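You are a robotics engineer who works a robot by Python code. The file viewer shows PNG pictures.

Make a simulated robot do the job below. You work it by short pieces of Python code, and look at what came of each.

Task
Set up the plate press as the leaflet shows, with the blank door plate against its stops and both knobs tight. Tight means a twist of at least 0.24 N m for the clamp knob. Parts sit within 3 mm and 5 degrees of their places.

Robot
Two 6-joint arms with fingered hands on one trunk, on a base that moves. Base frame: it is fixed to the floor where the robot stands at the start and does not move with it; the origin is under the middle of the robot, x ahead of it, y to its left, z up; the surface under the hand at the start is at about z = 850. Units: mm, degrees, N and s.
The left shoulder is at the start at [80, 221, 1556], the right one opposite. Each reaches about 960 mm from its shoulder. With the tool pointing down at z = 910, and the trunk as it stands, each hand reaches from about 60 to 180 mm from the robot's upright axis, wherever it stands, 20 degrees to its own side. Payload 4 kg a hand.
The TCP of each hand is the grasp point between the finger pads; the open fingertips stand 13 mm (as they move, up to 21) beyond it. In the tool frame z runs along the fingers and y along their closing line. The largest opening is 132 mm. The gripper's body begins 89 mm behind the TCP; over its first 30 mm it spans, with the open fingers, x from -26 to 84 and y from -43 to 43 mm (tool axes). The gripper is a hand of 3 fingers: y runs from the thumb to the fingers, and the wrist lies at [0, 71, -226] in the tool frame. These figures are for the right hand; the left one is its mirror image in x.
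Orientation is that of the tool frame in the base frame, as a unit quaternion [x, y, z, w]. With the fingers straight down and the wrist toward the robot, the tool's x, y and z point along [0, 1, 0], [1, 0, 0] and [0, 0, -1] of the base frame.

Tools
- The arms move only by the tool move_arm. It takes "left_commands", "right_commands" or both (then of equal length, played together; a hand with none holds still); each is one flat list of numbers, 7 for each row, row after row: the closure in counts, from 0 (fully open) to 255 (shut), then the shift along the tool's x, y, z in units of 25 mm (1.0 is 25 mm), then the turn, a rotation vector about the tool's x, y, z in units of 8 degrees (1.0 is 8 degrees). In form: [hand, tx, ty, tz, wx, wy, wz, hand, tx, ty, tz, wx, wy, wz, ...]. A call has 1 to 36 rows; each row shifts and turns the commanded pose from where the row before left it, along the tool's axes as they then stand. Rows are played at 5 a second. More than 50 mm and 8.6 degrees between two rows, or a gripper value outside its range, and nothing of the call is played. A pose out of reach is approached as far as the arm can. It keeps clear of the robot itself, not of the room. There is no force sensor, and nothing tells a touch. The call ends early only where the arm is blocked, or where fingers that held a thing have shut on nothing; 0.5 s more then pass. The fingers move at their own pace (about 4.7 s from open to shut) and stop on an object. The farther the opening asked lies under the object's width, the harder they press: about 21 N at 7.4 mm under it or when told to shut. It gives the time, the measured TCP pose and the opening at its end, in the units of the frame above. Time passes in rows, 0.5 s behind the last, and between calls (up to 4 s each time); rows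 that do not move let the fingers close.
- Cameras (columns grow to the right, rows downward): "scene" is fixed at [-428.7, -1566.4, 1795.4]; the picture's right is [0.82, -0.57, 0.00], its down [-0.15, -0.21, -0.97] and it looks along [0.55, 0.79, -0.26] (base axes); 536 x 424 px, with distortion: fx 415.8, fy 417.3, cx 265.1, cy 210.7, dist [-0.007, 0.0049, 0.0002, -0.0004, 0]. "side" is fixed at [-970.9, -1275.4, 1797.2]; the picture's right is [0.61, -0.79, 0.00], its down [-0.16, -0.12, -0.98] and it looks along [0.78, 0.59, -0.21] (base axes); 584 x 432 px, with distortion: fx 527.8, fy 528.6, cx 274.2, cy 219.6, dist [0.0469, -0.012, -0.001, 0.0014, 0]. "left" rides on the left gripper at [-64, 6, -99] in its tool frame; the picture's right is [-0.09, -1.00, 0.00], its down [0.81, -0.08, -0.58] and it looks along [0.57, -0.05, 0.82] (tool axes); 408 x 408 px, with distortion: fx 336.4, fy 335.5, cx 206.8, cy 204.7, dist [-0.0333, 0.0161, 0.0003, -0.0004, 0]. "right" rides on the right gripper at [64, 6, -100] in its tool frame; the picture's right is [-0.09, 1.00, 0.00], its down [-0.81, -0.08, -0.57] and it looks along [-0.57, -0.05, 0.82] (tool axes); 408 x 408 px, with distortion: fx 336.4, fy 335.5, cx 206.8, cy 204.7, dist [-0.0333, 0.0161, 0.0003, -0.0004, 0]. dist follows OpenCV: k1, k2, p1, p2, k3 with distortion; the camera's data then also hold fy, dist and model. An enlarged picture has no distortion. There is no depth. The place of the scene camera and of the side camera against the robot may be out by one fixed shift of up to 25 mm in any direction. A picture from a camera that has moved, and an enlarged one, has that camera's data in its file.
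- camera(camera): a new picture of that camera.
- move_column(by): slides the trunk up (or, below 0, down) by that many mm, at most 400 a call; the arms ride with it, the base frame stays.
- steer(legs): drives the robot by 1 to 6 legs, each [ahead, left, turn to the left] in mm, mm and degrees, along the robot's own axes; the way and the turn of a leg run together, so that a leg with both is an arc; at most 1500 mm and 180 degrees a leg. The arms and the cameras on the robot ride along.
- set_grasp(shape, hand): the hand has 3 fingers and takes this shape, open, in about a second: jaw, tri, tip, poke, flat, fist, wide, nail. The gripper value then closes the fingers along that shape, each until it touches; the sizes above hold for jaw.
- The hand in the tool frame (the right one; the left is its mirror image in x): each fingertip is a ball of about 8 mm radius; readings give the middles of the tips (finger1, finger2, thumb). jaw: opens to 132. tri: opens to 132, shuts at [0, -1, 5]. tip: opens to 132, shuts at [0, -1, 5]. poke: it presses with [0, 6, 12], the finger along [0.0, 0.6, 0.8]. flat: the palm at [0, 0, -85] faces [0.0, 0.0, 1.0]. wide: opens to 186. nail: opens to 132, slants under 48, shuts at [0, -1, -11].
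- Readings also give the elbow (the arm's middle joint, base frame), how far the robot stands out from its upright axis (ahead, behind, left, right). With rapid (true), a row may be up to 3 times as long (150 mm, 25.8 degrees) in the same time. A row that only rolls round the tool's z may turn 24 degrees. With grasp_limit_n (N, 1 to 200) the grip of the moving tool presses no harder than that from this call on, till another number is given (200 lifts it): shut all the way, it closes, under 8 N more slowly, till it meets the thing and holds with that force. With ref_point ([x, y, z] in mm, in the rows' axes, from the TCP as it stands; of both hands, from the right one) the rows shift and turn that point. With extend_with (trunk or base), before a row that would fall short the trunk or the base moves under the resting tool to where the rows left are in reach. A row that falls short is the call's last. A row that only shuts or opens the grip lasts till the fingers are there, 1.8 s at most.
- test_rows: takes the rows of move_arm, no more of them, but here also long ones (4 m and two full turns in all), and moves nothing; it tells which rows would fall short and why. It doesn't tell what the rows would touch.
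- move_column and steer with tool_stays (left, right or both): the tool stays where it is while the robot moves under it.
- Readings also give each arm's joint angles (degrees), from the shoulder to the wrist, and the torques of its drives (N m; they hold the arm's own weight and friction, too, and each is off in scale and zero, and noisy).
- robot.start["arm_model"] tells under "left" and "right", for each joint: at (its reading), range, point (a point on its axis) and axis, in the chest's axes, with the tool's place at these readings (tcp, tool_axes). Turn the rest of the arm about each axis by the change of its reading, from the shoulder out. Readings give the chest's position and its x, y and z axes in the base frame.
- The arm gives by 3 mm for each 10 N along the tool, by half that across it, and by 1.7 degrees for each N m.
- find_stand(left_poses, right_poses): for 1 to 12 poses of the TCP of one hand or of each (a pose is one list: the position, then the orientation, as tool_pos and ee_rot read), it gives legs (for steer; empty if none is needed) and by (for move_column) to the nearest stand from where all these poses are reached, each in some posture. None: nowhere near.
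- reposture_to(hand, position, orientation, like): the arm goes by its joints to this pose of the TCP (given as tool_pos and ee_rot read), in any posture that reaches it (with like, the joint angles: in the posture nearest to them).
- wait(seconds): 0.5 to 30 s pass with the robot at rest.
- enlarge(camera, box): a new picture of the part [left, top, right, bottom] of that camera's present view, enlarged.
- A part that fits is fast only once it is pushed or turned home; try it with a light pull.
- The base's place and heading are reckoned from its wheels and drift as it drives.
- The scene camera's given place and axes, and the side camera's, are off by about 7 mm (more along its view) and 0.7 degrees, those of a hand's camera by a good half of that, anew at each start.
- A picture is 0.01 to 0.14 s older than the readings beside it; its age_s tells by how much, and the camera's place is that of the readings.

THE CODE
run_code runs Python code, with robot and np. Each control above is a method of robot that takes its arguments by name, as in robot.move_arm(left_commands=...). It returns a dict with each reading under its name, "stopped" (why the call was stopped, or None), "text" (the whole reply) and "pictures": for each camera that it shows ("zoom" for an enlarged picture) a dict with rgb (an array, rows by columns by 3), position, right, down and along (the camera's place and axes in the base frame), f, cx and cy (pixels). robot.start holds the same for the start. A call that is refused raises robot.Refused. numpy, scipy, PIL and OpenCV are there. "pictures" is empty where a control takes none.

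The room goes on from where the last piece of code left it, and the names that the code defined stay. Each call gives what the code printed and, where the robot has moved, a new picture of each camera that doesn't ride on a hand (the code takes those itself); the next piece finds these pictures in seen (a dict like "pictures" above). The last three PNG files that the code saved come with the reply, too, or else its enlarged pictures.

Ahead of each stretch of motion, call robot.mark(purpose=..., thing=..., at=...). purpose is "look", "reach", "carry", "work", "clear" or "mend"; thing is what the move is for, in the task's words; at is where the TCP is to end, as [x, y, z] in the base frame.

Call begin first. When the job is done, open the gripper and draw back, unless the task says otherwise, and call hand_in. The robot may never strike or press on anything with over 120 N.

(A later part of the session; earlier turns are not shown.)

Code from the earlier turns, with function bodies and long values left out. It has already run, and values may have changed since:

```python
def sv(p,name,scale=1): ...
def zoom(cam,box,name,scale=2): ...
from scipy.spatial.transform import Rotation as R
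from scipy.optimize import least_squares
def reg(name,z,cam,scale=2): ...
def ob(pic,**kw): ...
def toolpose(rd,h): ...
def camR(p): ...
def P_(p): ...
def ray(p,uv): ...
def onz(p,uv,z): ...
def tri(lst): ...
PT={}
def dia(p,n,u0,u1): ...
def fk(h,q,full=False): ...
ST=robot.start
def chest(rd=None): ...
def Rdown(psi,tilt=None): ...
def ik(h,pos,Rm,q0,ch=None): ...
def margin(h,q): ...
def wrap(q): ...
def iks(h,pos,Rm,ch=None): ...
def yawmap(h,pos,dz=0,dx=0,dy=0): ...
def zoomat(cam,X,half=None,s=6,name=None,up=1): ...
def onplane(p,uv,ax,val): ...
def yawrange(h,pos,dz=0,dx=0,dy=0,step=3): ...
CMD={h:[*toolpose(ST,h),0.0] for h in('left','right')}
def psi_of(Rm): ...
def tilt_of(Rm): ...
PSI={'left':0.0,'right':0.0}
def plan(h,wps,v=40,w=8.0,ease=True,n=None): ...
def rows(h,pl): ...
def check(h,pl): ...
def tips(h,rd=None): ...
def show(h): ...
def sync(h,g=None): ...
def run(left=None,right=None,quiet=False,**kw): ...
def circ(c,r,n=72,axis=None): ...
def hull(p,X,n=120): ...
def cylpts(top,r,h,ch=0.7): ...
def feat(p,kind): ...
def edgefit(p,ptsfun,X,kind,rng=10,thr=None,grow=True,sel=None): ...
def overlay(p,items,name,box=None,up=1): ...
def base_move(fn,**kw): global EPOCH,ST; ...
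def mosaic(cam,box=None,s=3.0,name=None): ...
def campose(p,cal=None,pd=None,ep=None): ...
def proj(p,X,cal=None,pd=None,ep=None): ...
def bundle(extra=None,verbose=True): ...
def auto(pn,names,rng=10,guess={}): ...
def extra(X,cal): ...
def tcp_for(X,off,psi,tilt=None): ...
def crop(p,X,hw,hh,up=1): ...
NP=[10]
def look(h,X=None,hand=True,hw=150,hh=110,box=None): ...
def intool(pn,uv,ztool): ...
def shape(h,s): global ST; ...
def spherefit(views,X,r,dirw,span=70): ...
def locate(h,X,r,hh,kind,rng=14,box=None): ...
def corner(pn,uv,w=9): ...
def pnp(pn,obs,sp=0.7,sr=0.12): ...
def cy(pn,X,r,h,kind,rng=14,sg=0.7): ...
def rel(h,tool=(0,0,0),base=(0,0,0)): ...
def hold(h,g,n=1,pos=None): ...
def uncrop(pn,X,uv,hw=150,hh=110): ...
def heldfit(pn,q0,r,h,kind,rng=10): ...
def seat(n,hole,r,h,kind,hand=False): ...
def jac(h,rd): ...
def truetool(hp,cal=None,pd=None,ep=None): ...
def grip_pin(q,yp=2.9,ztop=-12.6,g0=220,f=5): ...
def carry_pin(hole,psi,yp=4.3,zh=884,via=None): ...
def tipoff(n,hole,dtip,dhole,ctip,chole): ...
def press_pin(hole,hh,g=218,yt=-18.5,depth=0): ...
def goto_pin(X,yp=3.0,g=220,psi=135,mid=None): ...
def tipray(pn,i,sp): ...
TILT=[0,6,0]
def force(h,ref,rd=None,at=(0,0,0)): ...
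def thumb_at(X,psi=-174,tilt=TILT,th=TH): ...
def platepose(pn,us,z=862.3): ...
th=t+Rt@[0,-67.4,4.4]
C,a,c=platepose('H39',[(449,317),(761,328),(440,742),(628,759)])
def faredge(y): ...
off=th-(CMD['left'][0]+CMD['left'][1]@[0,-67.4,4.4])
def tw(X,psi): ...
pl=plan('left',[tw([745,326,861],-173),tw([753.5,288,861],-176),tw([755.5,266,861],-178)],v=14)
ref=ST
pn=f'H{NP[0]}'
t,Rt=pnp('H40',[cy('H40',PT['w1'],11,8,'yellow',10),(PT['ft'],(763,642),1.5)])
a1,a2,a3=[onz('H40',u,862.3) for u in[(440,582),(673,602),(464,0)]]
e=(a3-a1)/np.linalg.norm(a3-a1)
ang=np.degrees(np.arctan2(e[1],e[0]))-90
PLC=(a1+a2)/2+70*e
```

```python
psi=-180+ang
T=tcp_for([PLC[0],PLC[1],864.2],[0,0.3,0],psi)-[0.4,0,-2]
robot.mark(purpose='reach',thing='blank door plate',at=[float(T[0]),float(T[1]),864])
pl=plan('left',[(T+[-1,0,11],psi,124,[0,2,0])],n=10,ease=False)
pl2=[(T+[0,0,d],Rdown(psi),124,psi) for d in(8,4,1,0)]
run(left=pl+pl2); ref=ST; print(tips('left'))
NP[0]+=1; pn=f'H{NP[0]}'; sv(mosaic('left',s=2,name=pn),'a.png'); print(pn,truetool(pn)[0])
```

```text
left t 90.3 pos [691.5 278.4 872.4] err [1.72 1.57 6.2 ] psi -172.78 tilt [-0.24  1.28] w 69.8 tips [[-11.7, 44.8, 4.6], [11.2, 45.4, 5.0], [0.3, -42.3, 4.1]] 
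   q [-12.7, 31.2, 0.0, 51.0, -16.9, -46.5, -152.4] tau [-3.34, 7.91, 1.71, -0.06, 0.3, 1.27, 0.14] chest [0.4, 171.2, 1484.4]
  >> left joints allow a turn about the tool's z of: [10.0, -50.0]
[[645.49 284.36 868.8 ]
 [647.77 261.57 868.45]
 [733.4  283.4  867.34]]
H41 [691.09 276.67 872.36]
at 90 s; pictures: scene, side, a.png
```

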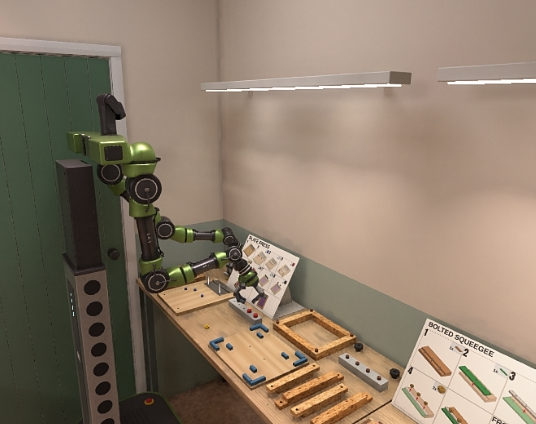

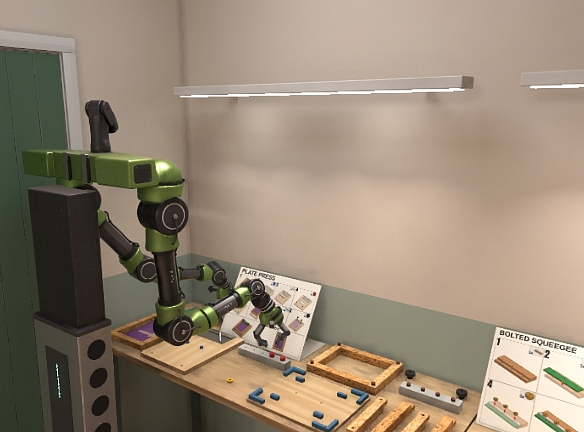

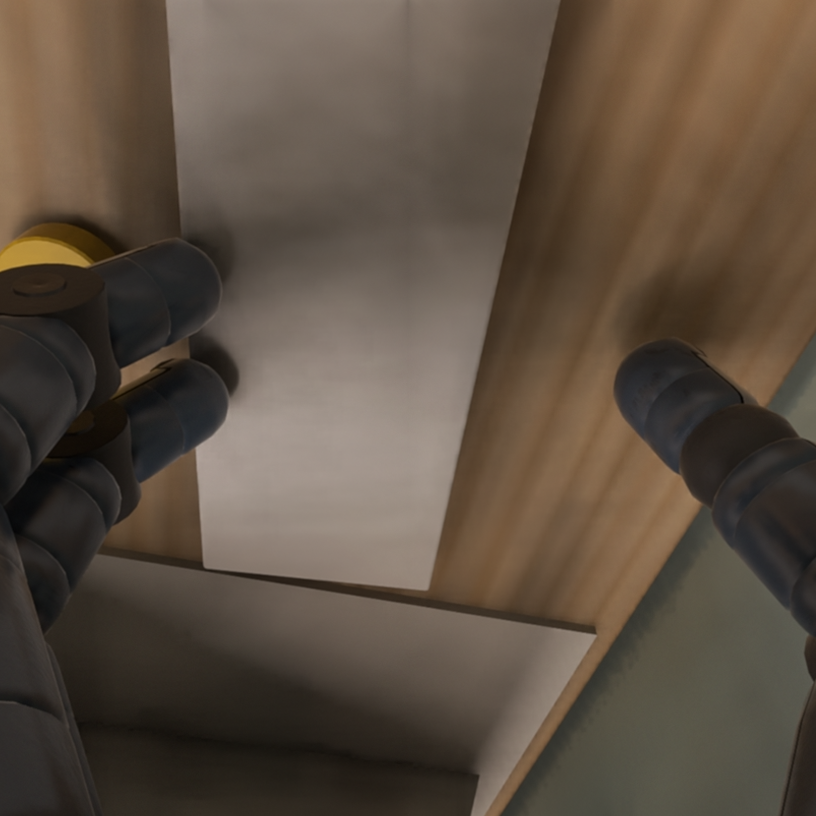

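```python
uv,dr,ni,_=edgefit('H41',lambda X:cylpts(X,11,8),PT['w1'],'yellow',rng=10,grow=False,sel=lambda V,N:(N[:,1]<-0.6)); print(uv,proj('H41',PT['w1']),ni)
t,Rt=pnp('H41',[(PT['ft'],(596,634),1.5)])
a1,a2,a3=[onz('H41',u,862.3) for u in[(204,567),(430,590),(167,0)]]
e=(a3-a1)/np.linalg.norm(a3-a1); ang=np.degrees(np.arctan2(e[1],e[0]))-90; PLC=(a1+a2)/2+70*e; print(a1,a2,a3,ang,PLC)
print('in tool: edge',(a1-t)@Rt,(a3-t)@Rt,'centre',(PLC-t)@Rt,'washer',(PT['w1']-t)@Rt,(onz('H41',uv,858.5)-t)@Rt, 'cmd',CMD['left'][0])
```

```text
[ 53.72 294.68] [ 54.45 296.41] 32
pnp H41 pd [-0.12  0.25 -0.05 -0.03 -0.01  0.01] res [-0.15  0.32] 
  true tool [691.01 276.42 872.58] minus reading [-0.49 -1.98  0.18] psi -172.81 [-0.35  1.31]
[651.72 205.19 862.3 ] [706.92 209.91 862.3 ] [641.83 323.65 862.3 ] 4.772469529373609 [673.49 277.31 862.3 ]
in tool: edge [65.71 47.64 11.61] [-53.05  42.63  11.12] centre [-3.11 17.02 10.68] washer [-2.73 70.27 15.67] [-2.7  70.6  15.74] cmd [689.78 276.83 866.2 ]
at 90 s; pictures: none, as the robot has not moved
```

```python
psi=-180+ang
T=tcp_for([PLC[0],PLC[1],864.6],[0,7.2,0],psi)-[0.6,0,-2]
robot.mark(purpose='mend',thing='blank door plate',at=[float(T[0]),float(T[1]),864.6])
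P0=CMD['left'][0].copy()
pl=[(P0+[0,0,8],Rdown(-172.5),124,-172.5),((P0+T)/2+[0,0,12],Rdown(-174),124,-174)]+[(T+[0,0,d],Rdown(psi),124,psi) for d in(12,10,6,2,0)]
run(left=pl); print(tips('left'))
NP[0]+=1; pn=f'H{NP[0]}'; sv(mosaic('left',s=2,name=pn),'a.png'); print(pn,truetool(pn)[0])
```

```text
left t 92.3 pos [679.9 276.9 864.9] err [-0.17 -1.01 -1.7 ] psi -175.38 tilt [0.16 0.17] w 67.4 tips [[-12.5, 40.5, 5.2], [11.9, 41.7, 5.5], [0.3, -42.3, 4.1]] 
   q [-12.8, 27.6, 0.0, 55.6, -15.6, -45.7, -155.5] tau [-1.64, 14.72, 1.42, 5.29, -0.22, 0.56, -0.22] chest [2.9, 171.7, 1485.8]
  >> left joints allow a turn about the tool's z of: [10.0, -60.0]
[[638.51 286.11 859.85]
 [639.28 261.69 859.48]
 [722.07 280.02 860.68]]
H42 [681.06 279.23 863.72]
at 92 s; pictures: scene, side, a.png
```

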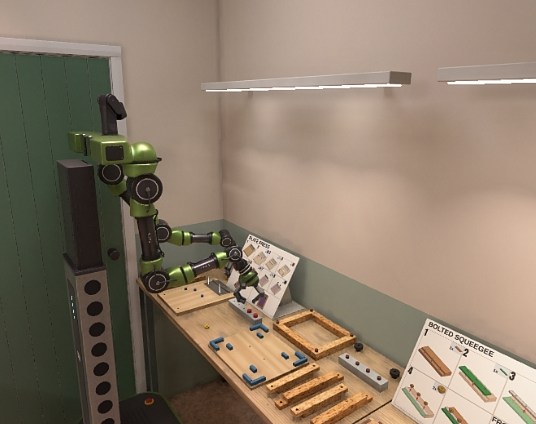

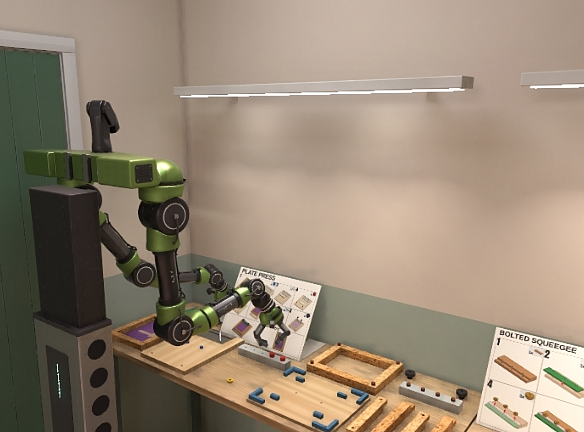

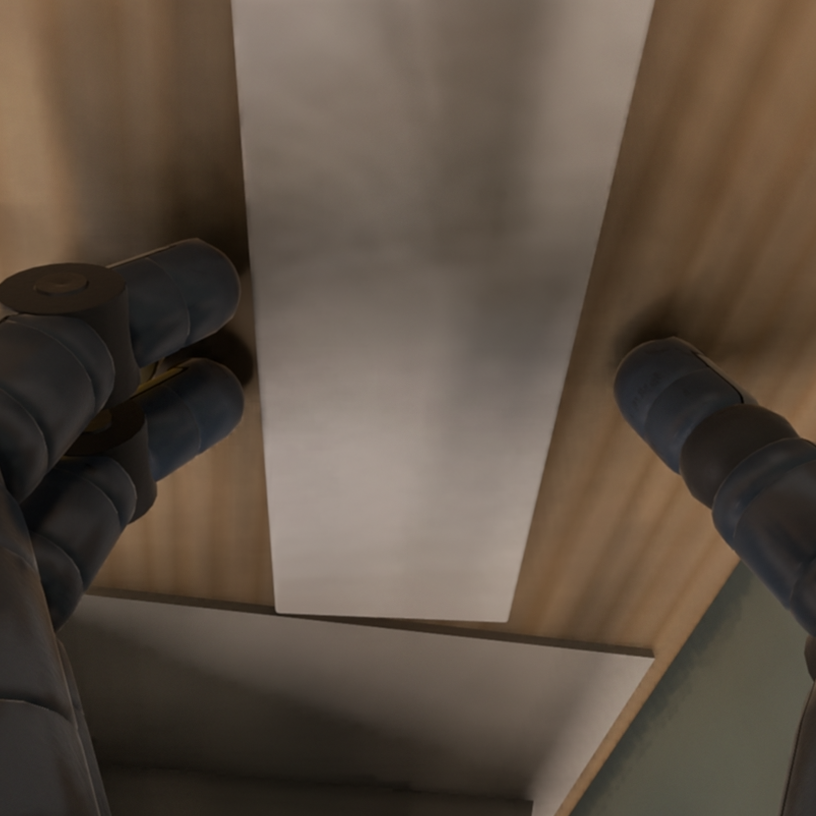

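```python
ref=ST; P0=CMD['left'][0].copy()
robot.mark(purpose='carry',thing='blank door plate',at=[363,172,882])
run(left=hold('left',255,3,P0-[0,0,0.5]),grasp_limit_n=12)
run(left=sum([hold('left',255,1,P0+[0,0,d]) for d in(3,8,14)],[])); print(force('left',ref))
NP[0]+=1; pn=f'H{NP[0]}'; sv(mosaic('left',s=2,name=pn),'a.png'); print(pn,truetool(pn)[0])
```

```text
left t 93.8 pos [681.1 278.  864.8] err [ 1.03  0.09 -1.3 ] psi -175.38 tilt [0.16 0.17] w 50.5 tips [[-11.8, 34.0, 4.4], [12.2, 33.0, 5.0], [0.1, -33.3, 3.9]] 
   q [-12.8, 27.6, 0.0, 55.5, -15.6, -45.6, -155.5] tau [-2.0, 14.81, 2.0, 5.05, -0.28, 0.53, -0.23] chest [3.1, 171.7, 1485.8]
  >> left joints allow a turn about the tool's z of: [10.0, -60.0]
left t 94.9 pos [679.2 278.3 877.9] err [-0.87  0.39 -2.7 ] psi -175.38 tilt [0.16 0.17] w 50.5 tips [[-11.8, 34.0, 4.4], [12.2, 33.0, 5.0], [0.1, -33.3, 3.9]] 
   q [-12.8, 26.9, 0.0, 59.1, -14.9, -48.3, -156.5] tau [-1.93, 14.55, 1.45, 6.53, -0.11, 0.38, -0.32] chest [3.1, 171.7, 1485.8]
  >> left joints allow a turn about the tool's z of: [10.0, -70.0]
[ 2.32 -0.08 -4.2 ]
H43 [680.   278.07 877.86]
at 95 s; pictures: scene, side, a.png
```

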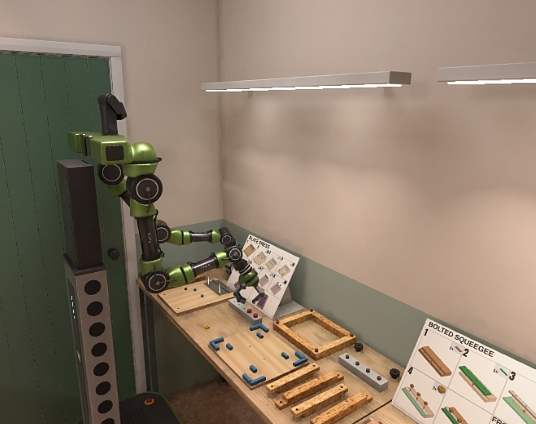

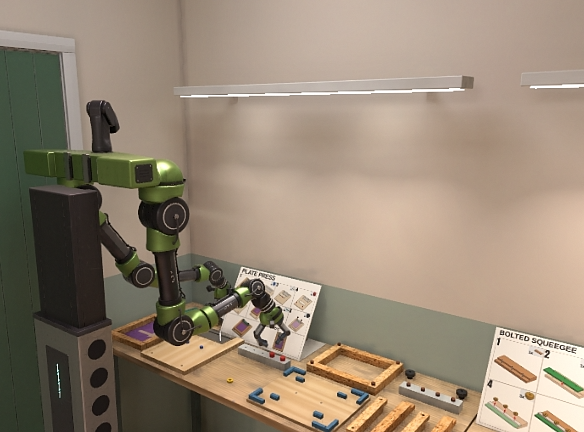

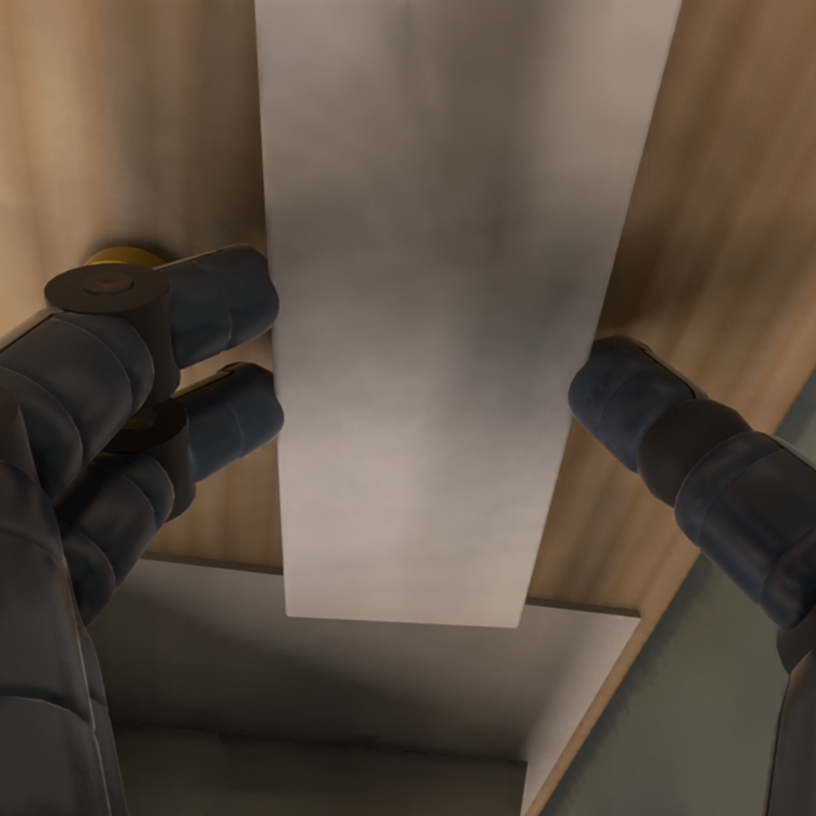

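```python
pl=plan('left',[([672,298,925],-173),([560,296,964],-174),([425,215,962],-178),([360,168,925],-180.3),([357.5,166.5,899],-180.3)],v=30)
check('left',pl); print(np.array([p[0] for p in pl]))
run(left=pl+pl[-1:]); print(ST['left_elbow'],ST['stands out'])
n=look('left',X=[365,175,880],hw=250,hh=180)
```

```text
left rows 17 margins [16 15 13 13 12 12 13 14 16 19 22 26 29 31 33 36 37] q end [ -47.39  -11.19    0.    109.77  -29.69  -71.41 -130.28]
every row is in reach
[[679.82 281.98 888.54]
 [677.21 292.21 908.19]
 [664.81 297.96 933.31]
 [638.73 297.66 947.42]
 [610.41 297.21 956.52]
 [581.25 296.61 962.35]
 [551.62 295.2  963.99]
 [523.46 285.89 963.88]
 [497.92 270.66 963.63]
 [474.09 252.84 963.27]
 [450.87 234.24 962.77]
 [427.06 216.39 962.07]
 [403.   199.58 957.67]
 [380.53 183.05 947.42]
 [361.71 169.16 929.56]
 [357.8  166.68 907.92]
 [357.5  166.5  899.  ]]
left t 98.7 pos [357.1 169.9 897.6] err [-0.4  3.4 -1.4] psi 179.35 tilt [-0.08  0.08] w 50.5 tips [[-11.8, 34.0, 4.4], [12.2, 33.0, 5.0], [0.1, -33.3, 3.9]] 
   q [-47.1, -12.1, 0.0, 110.7, -29.3, -71.2, -130.8] tau [-2.41, 3.19, 1.09, 4.99, -0.35, 0.36, -0.21] chest [1.9, 170.9, 1486.0]
  >> left joints allow a turn about the tool's z of: [30.0, -70.0]
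[52.3, 424.6, 1110.9] [551.0, 290.0, 325.0, 389.0]
pictures 44
at 99 s; pictures: scene, side, a.png, b.png, c.png
```

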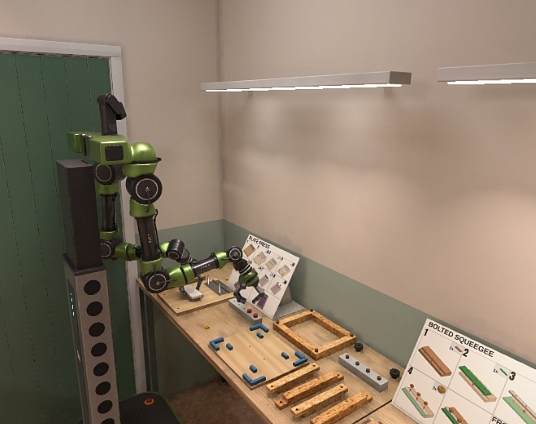

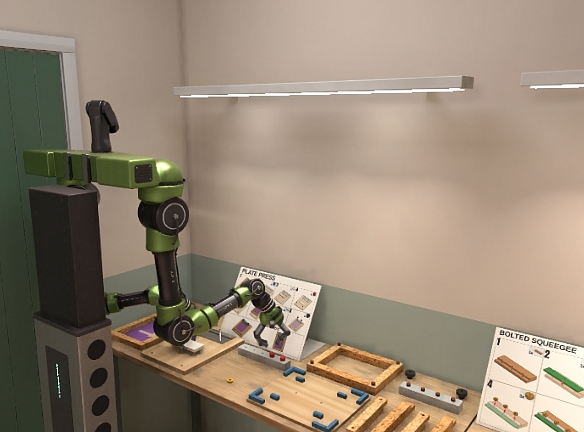

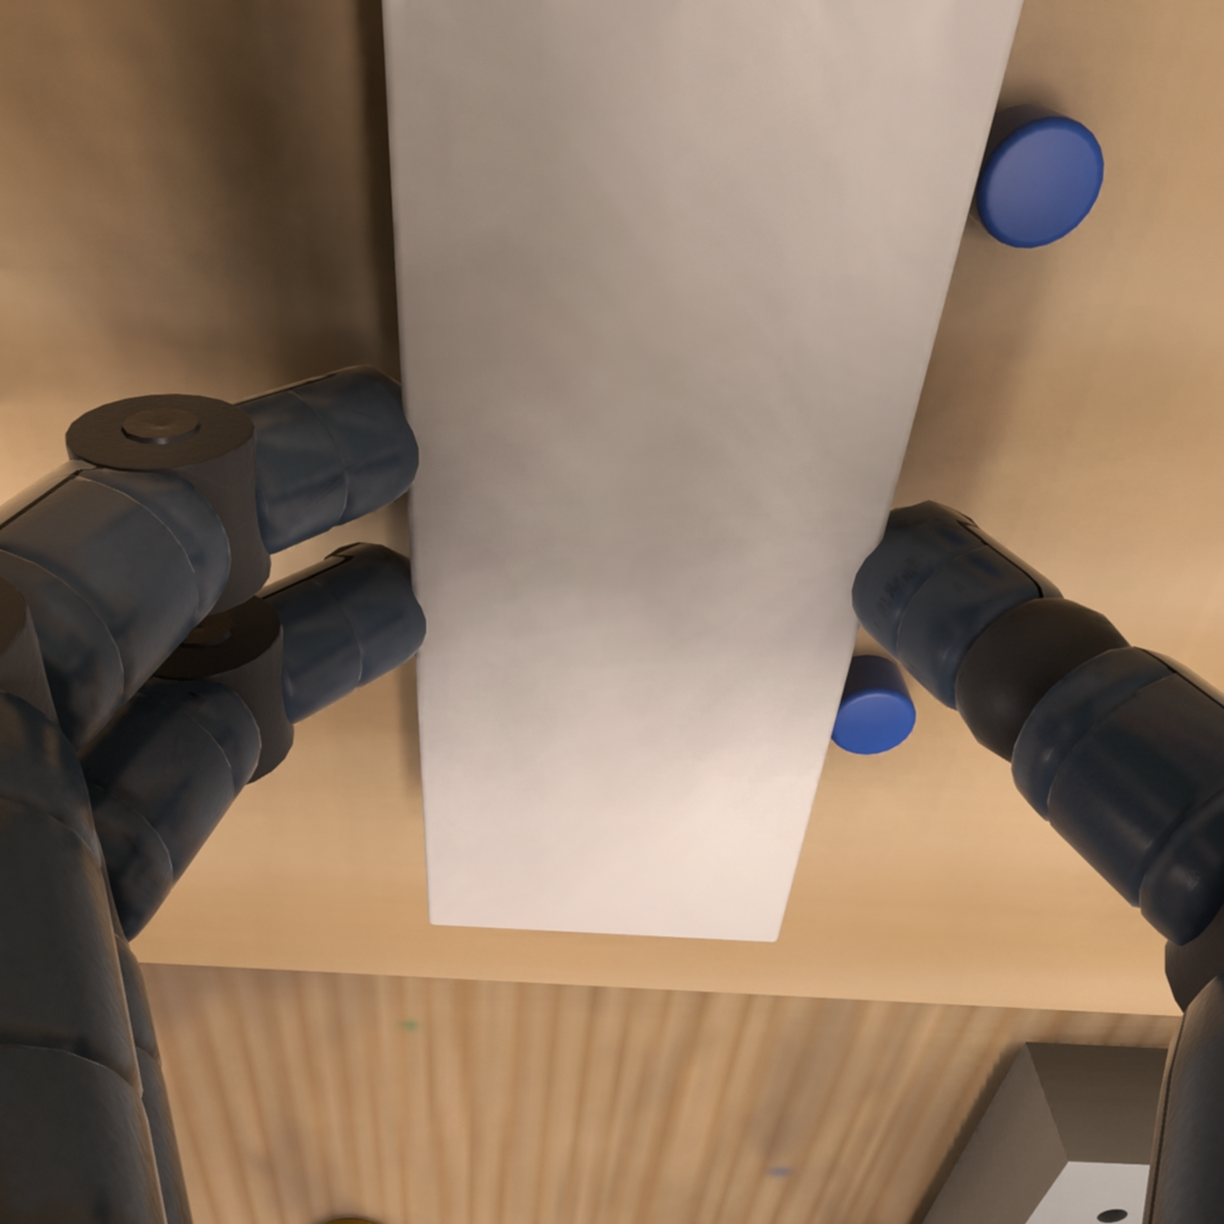

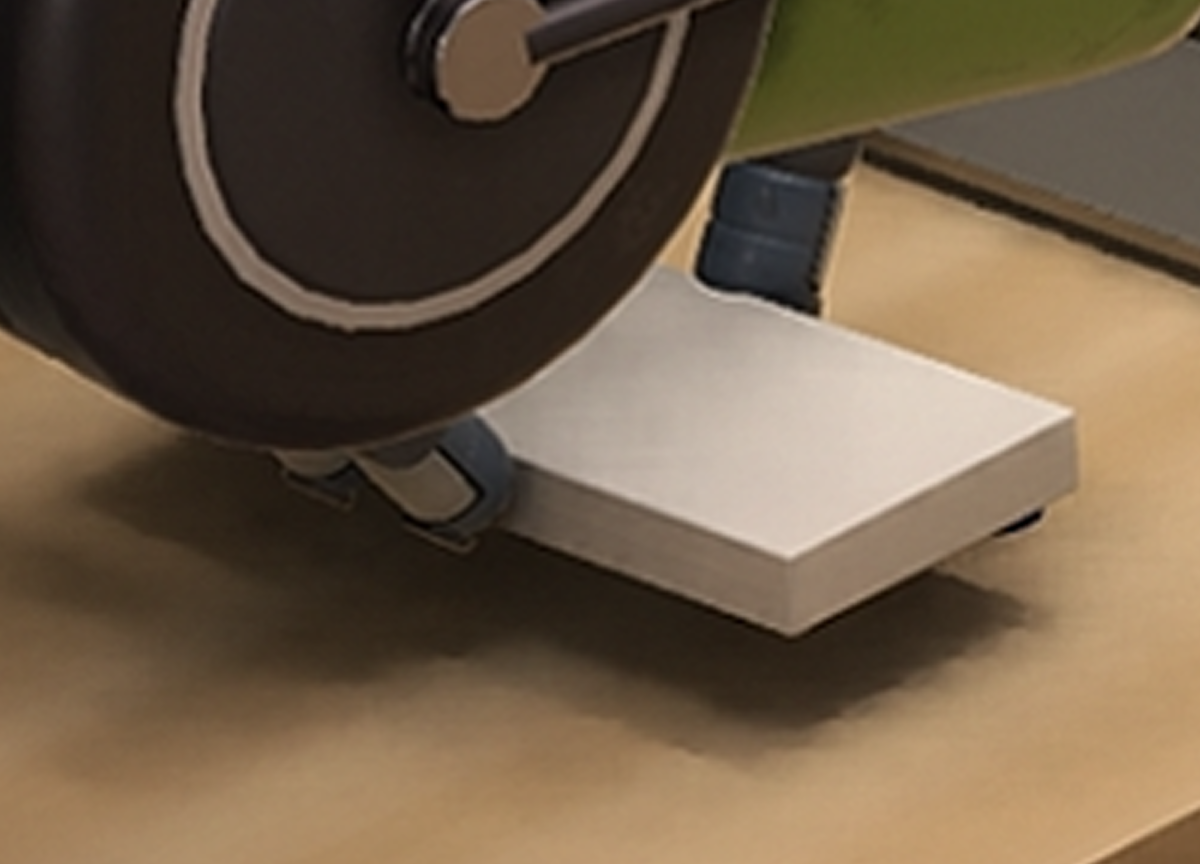

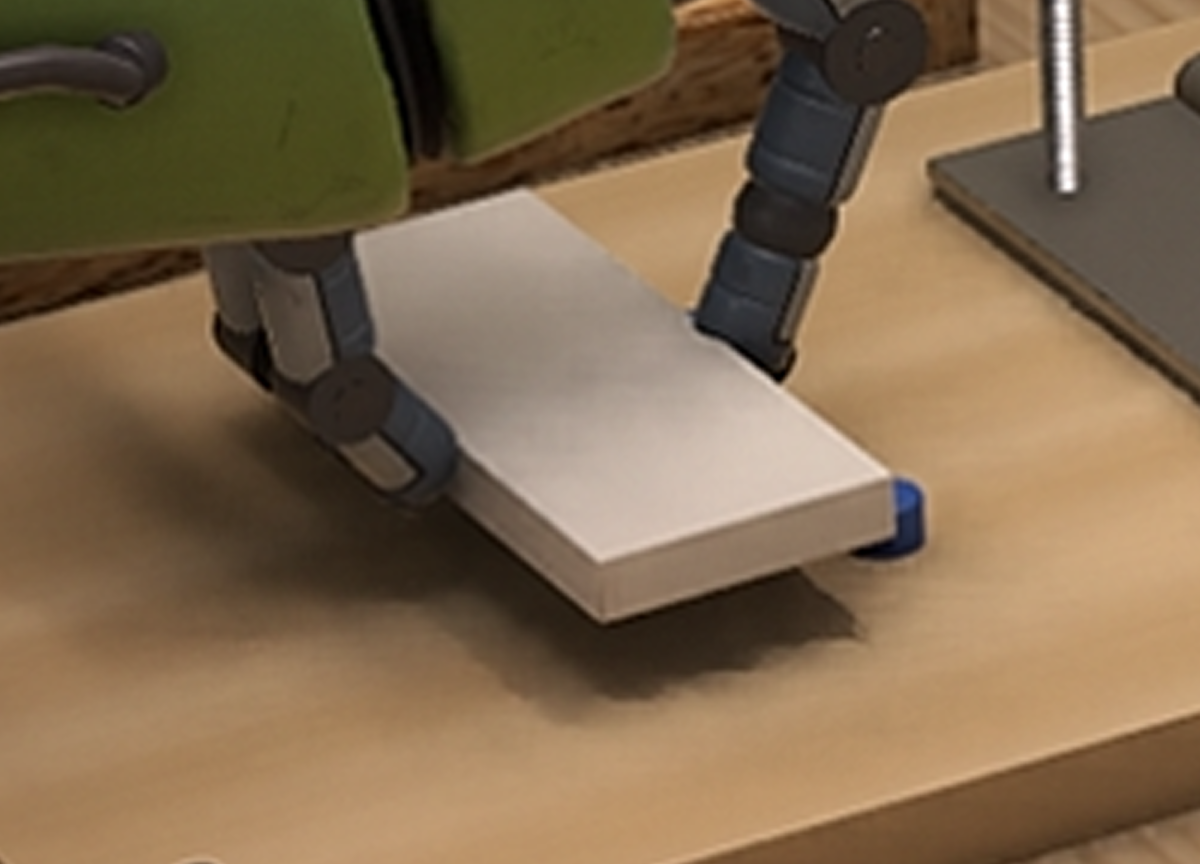

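```python
obs=[cy('H44',PT[k]+[0,0,9.2],7,9,'blue',16) for k in('hB2','hB3')]+[(PT['hd1'],(1068,1161),2),(PT['hd1b'],(1026,1043),3)]
t,Rt=pnp('H44',obs,sp=1.2)
Xc=[365,175,880]; uc=lambda pn,u: uncrop(pn,Xc,u,250,180)
O=[('H44',(431,924),(-1,-1,0),1.5),('H44',(777,942),(1,-1,0),1.5),('D44',uc('D44',(789,562)),(-1,-1,0),.7),('D44',uc('D44',(1076,411)),(1,-1,0),.7),('D44',uc('D44',(793,639)),(-1,-1,1),.7),
   ('C44',uc('C44',(602,562)),(-1,-1,0),.7),('C44',uc('C44',(893,474)),(1,-1,0),.7),('C44',uc('C44',(524,187)),(1,1,0),.7),('C44',uc('C44',(605,623)),(-1,-1,1),.7)]
def pc(x,s): return x[:3]+R.from_rotvec(np.radians(x[3:6])).apply([s[0]*x[6]/2,s[1]*x[7]/2,-s[2]*12])
def f(x):
    r=[(proj(p,pc(x,s))-u)/sg for p,u,s,sg in O]
    for u,sx in(((383,0),-1),((1023,0),1)):
        o,d=ray('H44',u); a,b=pc(x,(sx,-1,0)),pc(x,(sx,1,0)); nn=np.cross(d,b-a); r.append([(a-o)@nn/np.linalg.norm(nn)/0.2])
    return np.r_[np.concatenate(r),(x[7]-140)/0.5]
s=least_squares(f,[357,168,896,0,0,0,55,140]); x=s.x; print(x,s.fun)
for k in('hB2','hB3'): print(k,'gap',(R.from_rotvec(np.radians(x[3:6])).inv().apply(PT[k]*[1,1,0]+[0,0,x[2]]-x[:3]))[0]-x[6]/2-7)
print('hB1 gap',(R.from_rotvec(np.radians(x[3:6])).inv().apply(PT['hB1']*[1,1,0]+[0,0,x[2]]-x[:3]))[1]-x[7]/2-7)
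```

```text
pnp H44 pd [-1.42 -1.2   2.24  0.02  0.01 -0.09] res [-0.05  0.09 -0.17 -0.15  3.46 -1.51 -1.48  2.9 ] 
  true tool [356.66 169.37 896.39] minus reading [-0.44 -0.53 -1.21] psi 179.49 [-0.21  0.32]
[356.53 171.59 896.1   -0.22  -0.57   0.56  54.28 140.04] [ 0.24 -0.17  0.17  0.27  0.36 -1.98 -0.58  0.61  0.31  1.57 -0.65 -1.17  0.49 -0.63  0.32 -0.29 -0.38  1.77  0.04 -0.29  0.07]
hB2 gap 7.069228431943092
hB3 gap 5.708234653750932
hB1 gap 0.049917089317190744
at 99 s; pictures: none, as the robot has not moved
```

```python
P0=CMD['left'][0].copy(); psi=PSI['left']-0.97; ref=ST
Rm=Rdown(psi,[0.2,0.4,0])
pl=[(P0+np.array(d),Rm,255,psi) for d in([1,-3,-2],[2,-3.5,-6],[2.5,-3.5,-11],[3,-3.5,-14.5],[4,-2.5,-15.5],[5.5,-1,-15.7],[6.8,0.3,-15.7])]
run(left=pl); print(force('left',ref))
n=look('left',X=[365,175,880],hw=250,hh=180)
```

```text
left t 100.5 pos [364.1 168.1 882. ] err [-0.2  1.3 -1.3] psi 178.38 tilt [0.09 0.73] w 50.5 tips [[-11.8, 34.0, 4.4], [12.2, 33.0, 5.0], [0.1, -33.3, 3.9]] 
   q [-46.1, -11.2, 0.0, 107.4, -28.6, -68.5, -131.7] tau [-1.45, 4.27, 1.82, 4.69, -0.38, 0.33, -0.26] chest [1.6, 170.9, 1486.0]
  >> left joints allow a turn about the tool's z of: [30.0, -70.0]
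[-0.62 -0.41  0.94]
pictures 45
at 100 s; pictures: scene, side, a.png, b.png, c.png
```

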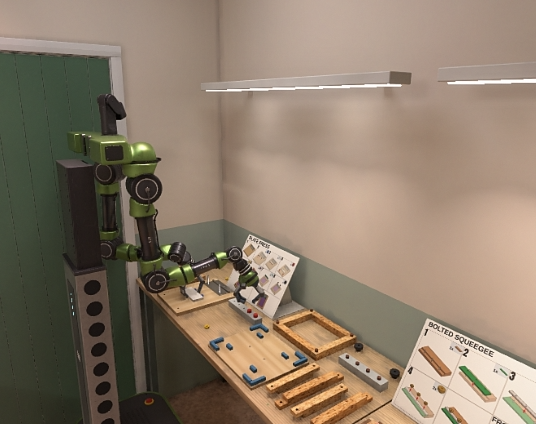

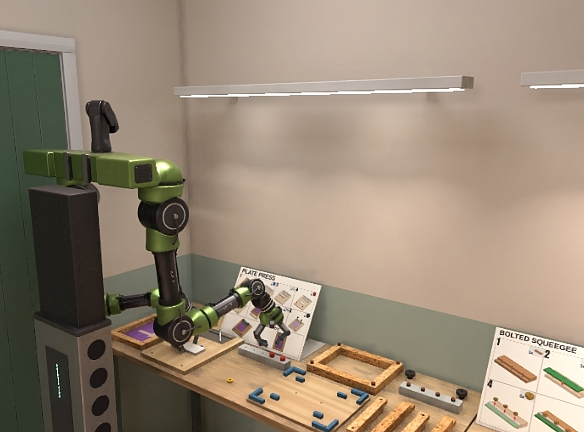

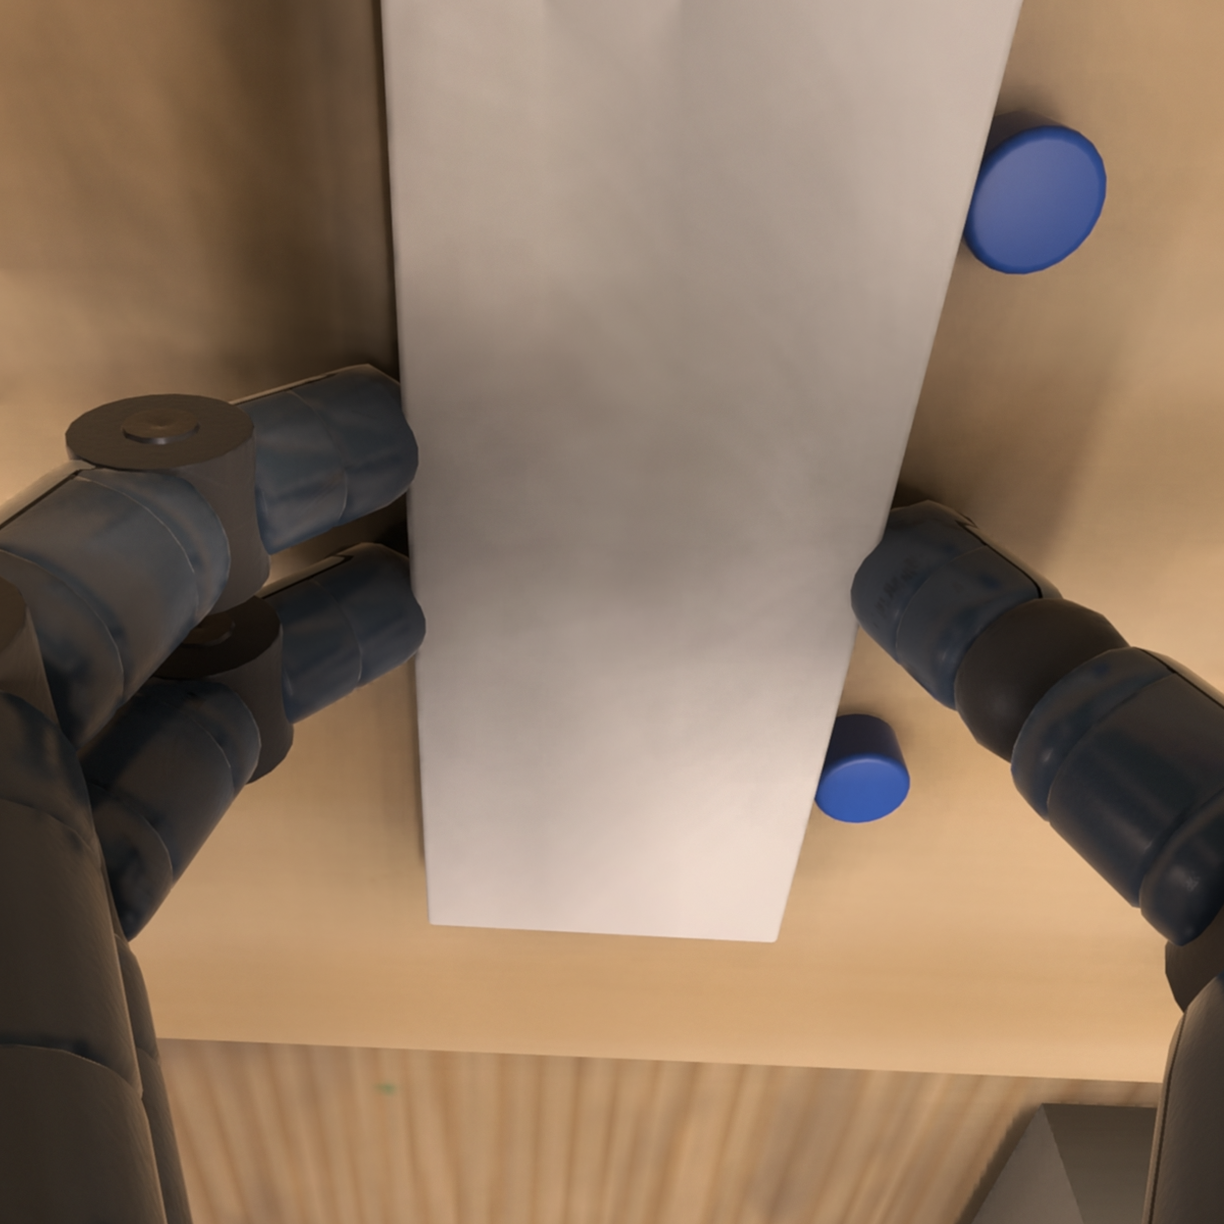

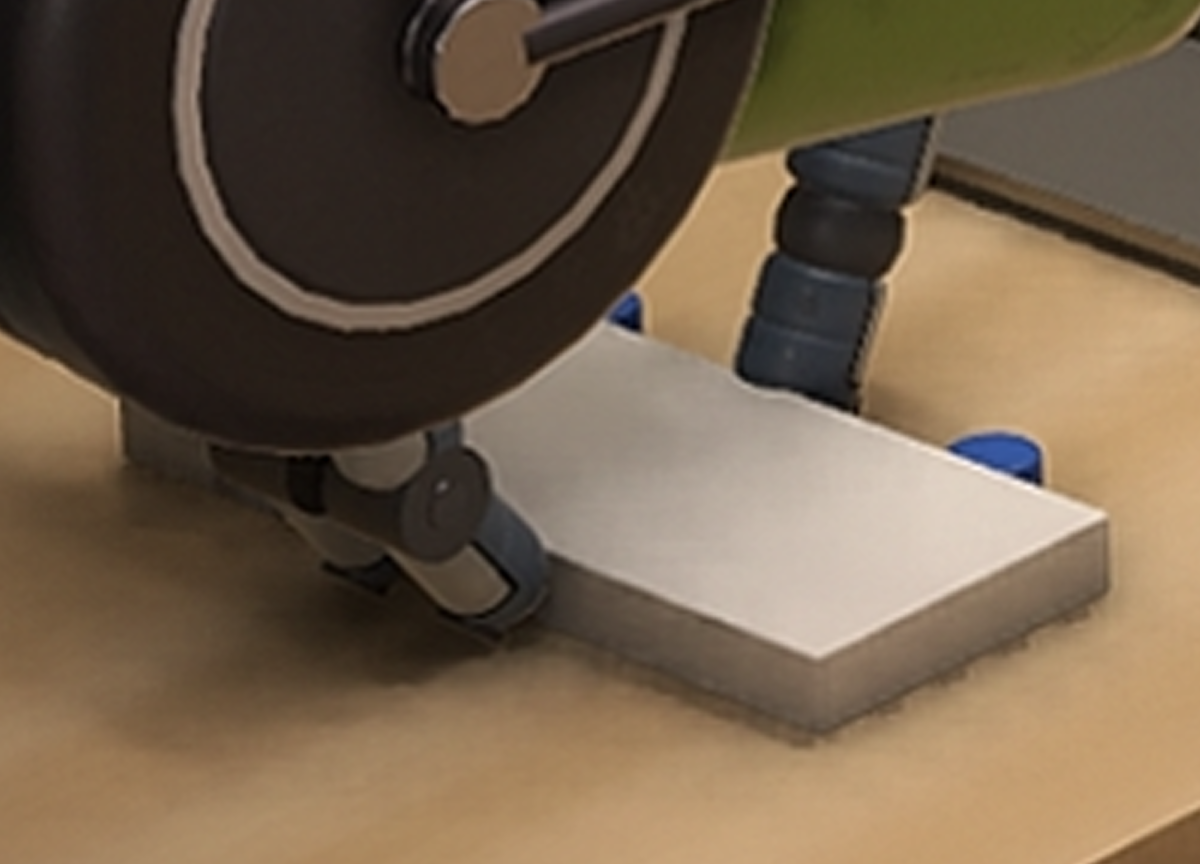

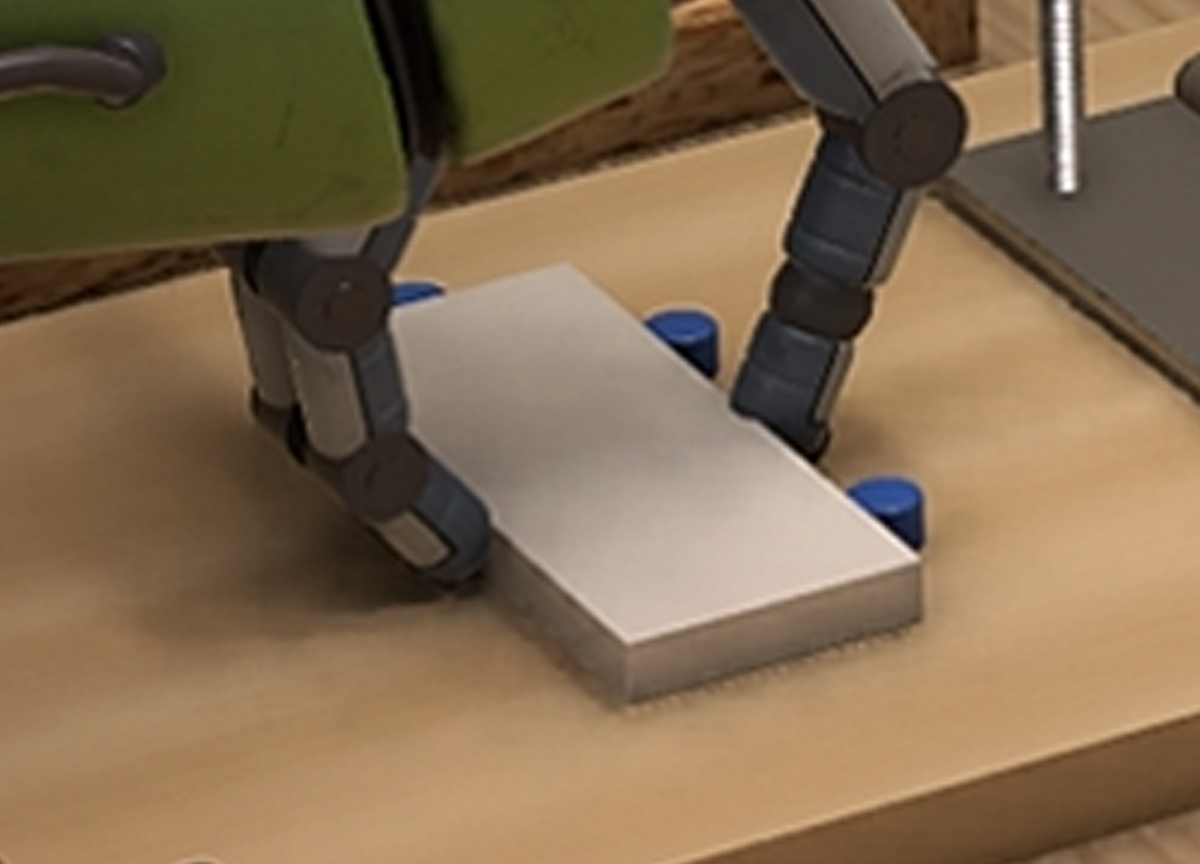

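```python
def platefit(O,edges=[],flat=False):
    def f(x):
        r=[(proj(p,pc(x,s))-u)/sg for p,u,s,sg in O]
        for pn,u,sx in edges:
            o,d=ray(pn,u); a,b=pc(x,(sx,-1,0)),pc(x,(sx,1,0)); nn=np.cross(d,b-a); r.append([(a-o)@nn/np.linalg.norm(nn)/0.2])
        if flat: r.append([(x[2]-880.15)/0.1,x[3]/0.02,x[4]/0.02])
        return np.r_[np.concatenate(r),(x[7]-140)/0.3,(x[6]-54.3)/0.3]
    s=least_squares(f,[362,171,880,0,0,0,54.3,140]); x=s.x; print(x,s.fun)
    Ri=R.from_rotvec(np.radians(x[3:6])).inv()
    print('gaps',[round(Ri.apply(PT[k]*[1,1,0]+[0,0,x[2]]-x[:3])[0]-x[6]/2-7,2) for k in('hB2','hB3')],round(Ri.apply(PT['hB1']*[1,1,0]+[0,0,x[2]]-x[:3])[1]-x[7]/2-7,2)); return x
obs=[cy('H45',PT[k]+[0,0,9.2],7,9,'blue',16) for k in('hB2','hB3')]+[(PT['hd1b'],(1043,1104),3)]
t,Rt=pnp('H45',obs,sp=1.2)
O=[('H45',(430,924),(-1,-1,0),1.5),('H45',(777,942),(1,-1,0),1.5),('D45',uc('D45',(819,661)),(-1,-1,0),.7),('D45',uc('D45',(1108,515)),(1,-1,0),.7),('D45',uc('D45',(124,466)),(-1,1,1),1.5),
   ('C45',uc('C45',(628,643)),(-1,-1,0),.7),('C45',uc('C45',(921,559)),(1,-1,0),.7),('C45',uc('C45',(563,262)),(1,1,0),.7)]
x=platefit(O,[('H45',(382,0),-1),('H45',(1022,0),1)])
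```

```text
pnp H45 pd [-1.04 -0.82  0.62 -0.01 -0.03  0.01] res [-0.07  0.01  0.11 -0.12 -1.91  2.31] 
  true tool [362.52 168.75 880.47] minus reading [-1.58  0.65 -1.53] psi 178.41 [0.02 0.71]
[362.19 170.92 879.98  -0.04  -0.45  -0.5   54.26 140.11] [ 0.22 -0.99 -0.9   0.27 -0.35 -0.45 -0.26 -0.12 -0.97 -0.9   0.63  0.16  1.36 -0.55  2.12 -0.01 -0.39 -1.37  0.38 -0.15]
gaps [np.float64(0.68), np.float64(0.81)] 0.76
at 100 s; pictures: none, as the robot has not moved
```

```python
ref=ST; P0=CMD['left'][0]+[1.5,1.6,-0.2]
run(left=hold('left',255,2,P0)); print(force('left',ref))
robot.mark(purpose='clear',thing='blank door plate',at=[366,170,915])
run(left=hold('left',128,1)+hold('left',128,1,P0+[0,0,5])+hold('left',128,1,P0+[0,0,18])+hold('left',128,1,P0+[0,3,35]))
n=look('left',X=[365,175,880],hw=250,hh=180)
```

```text
left t 101.0 pos [364.3 168.7 882.2] err [-1.5  0.3 -0.9] psi 178.38 tilt [0.09 0.73] w 50.7 tips [[-11.8, 34.0, 4.4], [12.0, 34.3, 4.4], [0.1, -33.3, 3.9]] 
   q [-45.8, -11.3, 0.0, 107.4, -28.4, -68.3, -131.9] tau [-0.66, 3.34, 1.46, 5.62, -0.82, 0.2, -0.43] chest [1.0, 170.3, 1485.7]
  >> left joints allow a turn about the tool's z of: [30.0, -70.0]
[-0.21 -1.84 -2.71]
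left t 103.2 pos [366.  173.6 915.6] err [ 0.2  2.2 -2.5] psi 178.38 tilt [0.09 0.73] w 66.4 tips [[-11.5, 40.5, 4.9], [11.7, 40.0, 4.6], [0.4, -43.5, 4.5]] 
   q [-45.2, -11.4, 0.0, 113.3, -27.2, -73.1, -135.3] tau [-2.59, 4.52, 1.65, 6.09, -0.35, 0.17, -0.26] chest [3.7, 170.9, 1486.3]
  >> left joints allow a turn about the tool's z of: [30.0, -60.0]
pictures 46
at 103 s; pictures: scene, side, a.png, b.png, c.png
```

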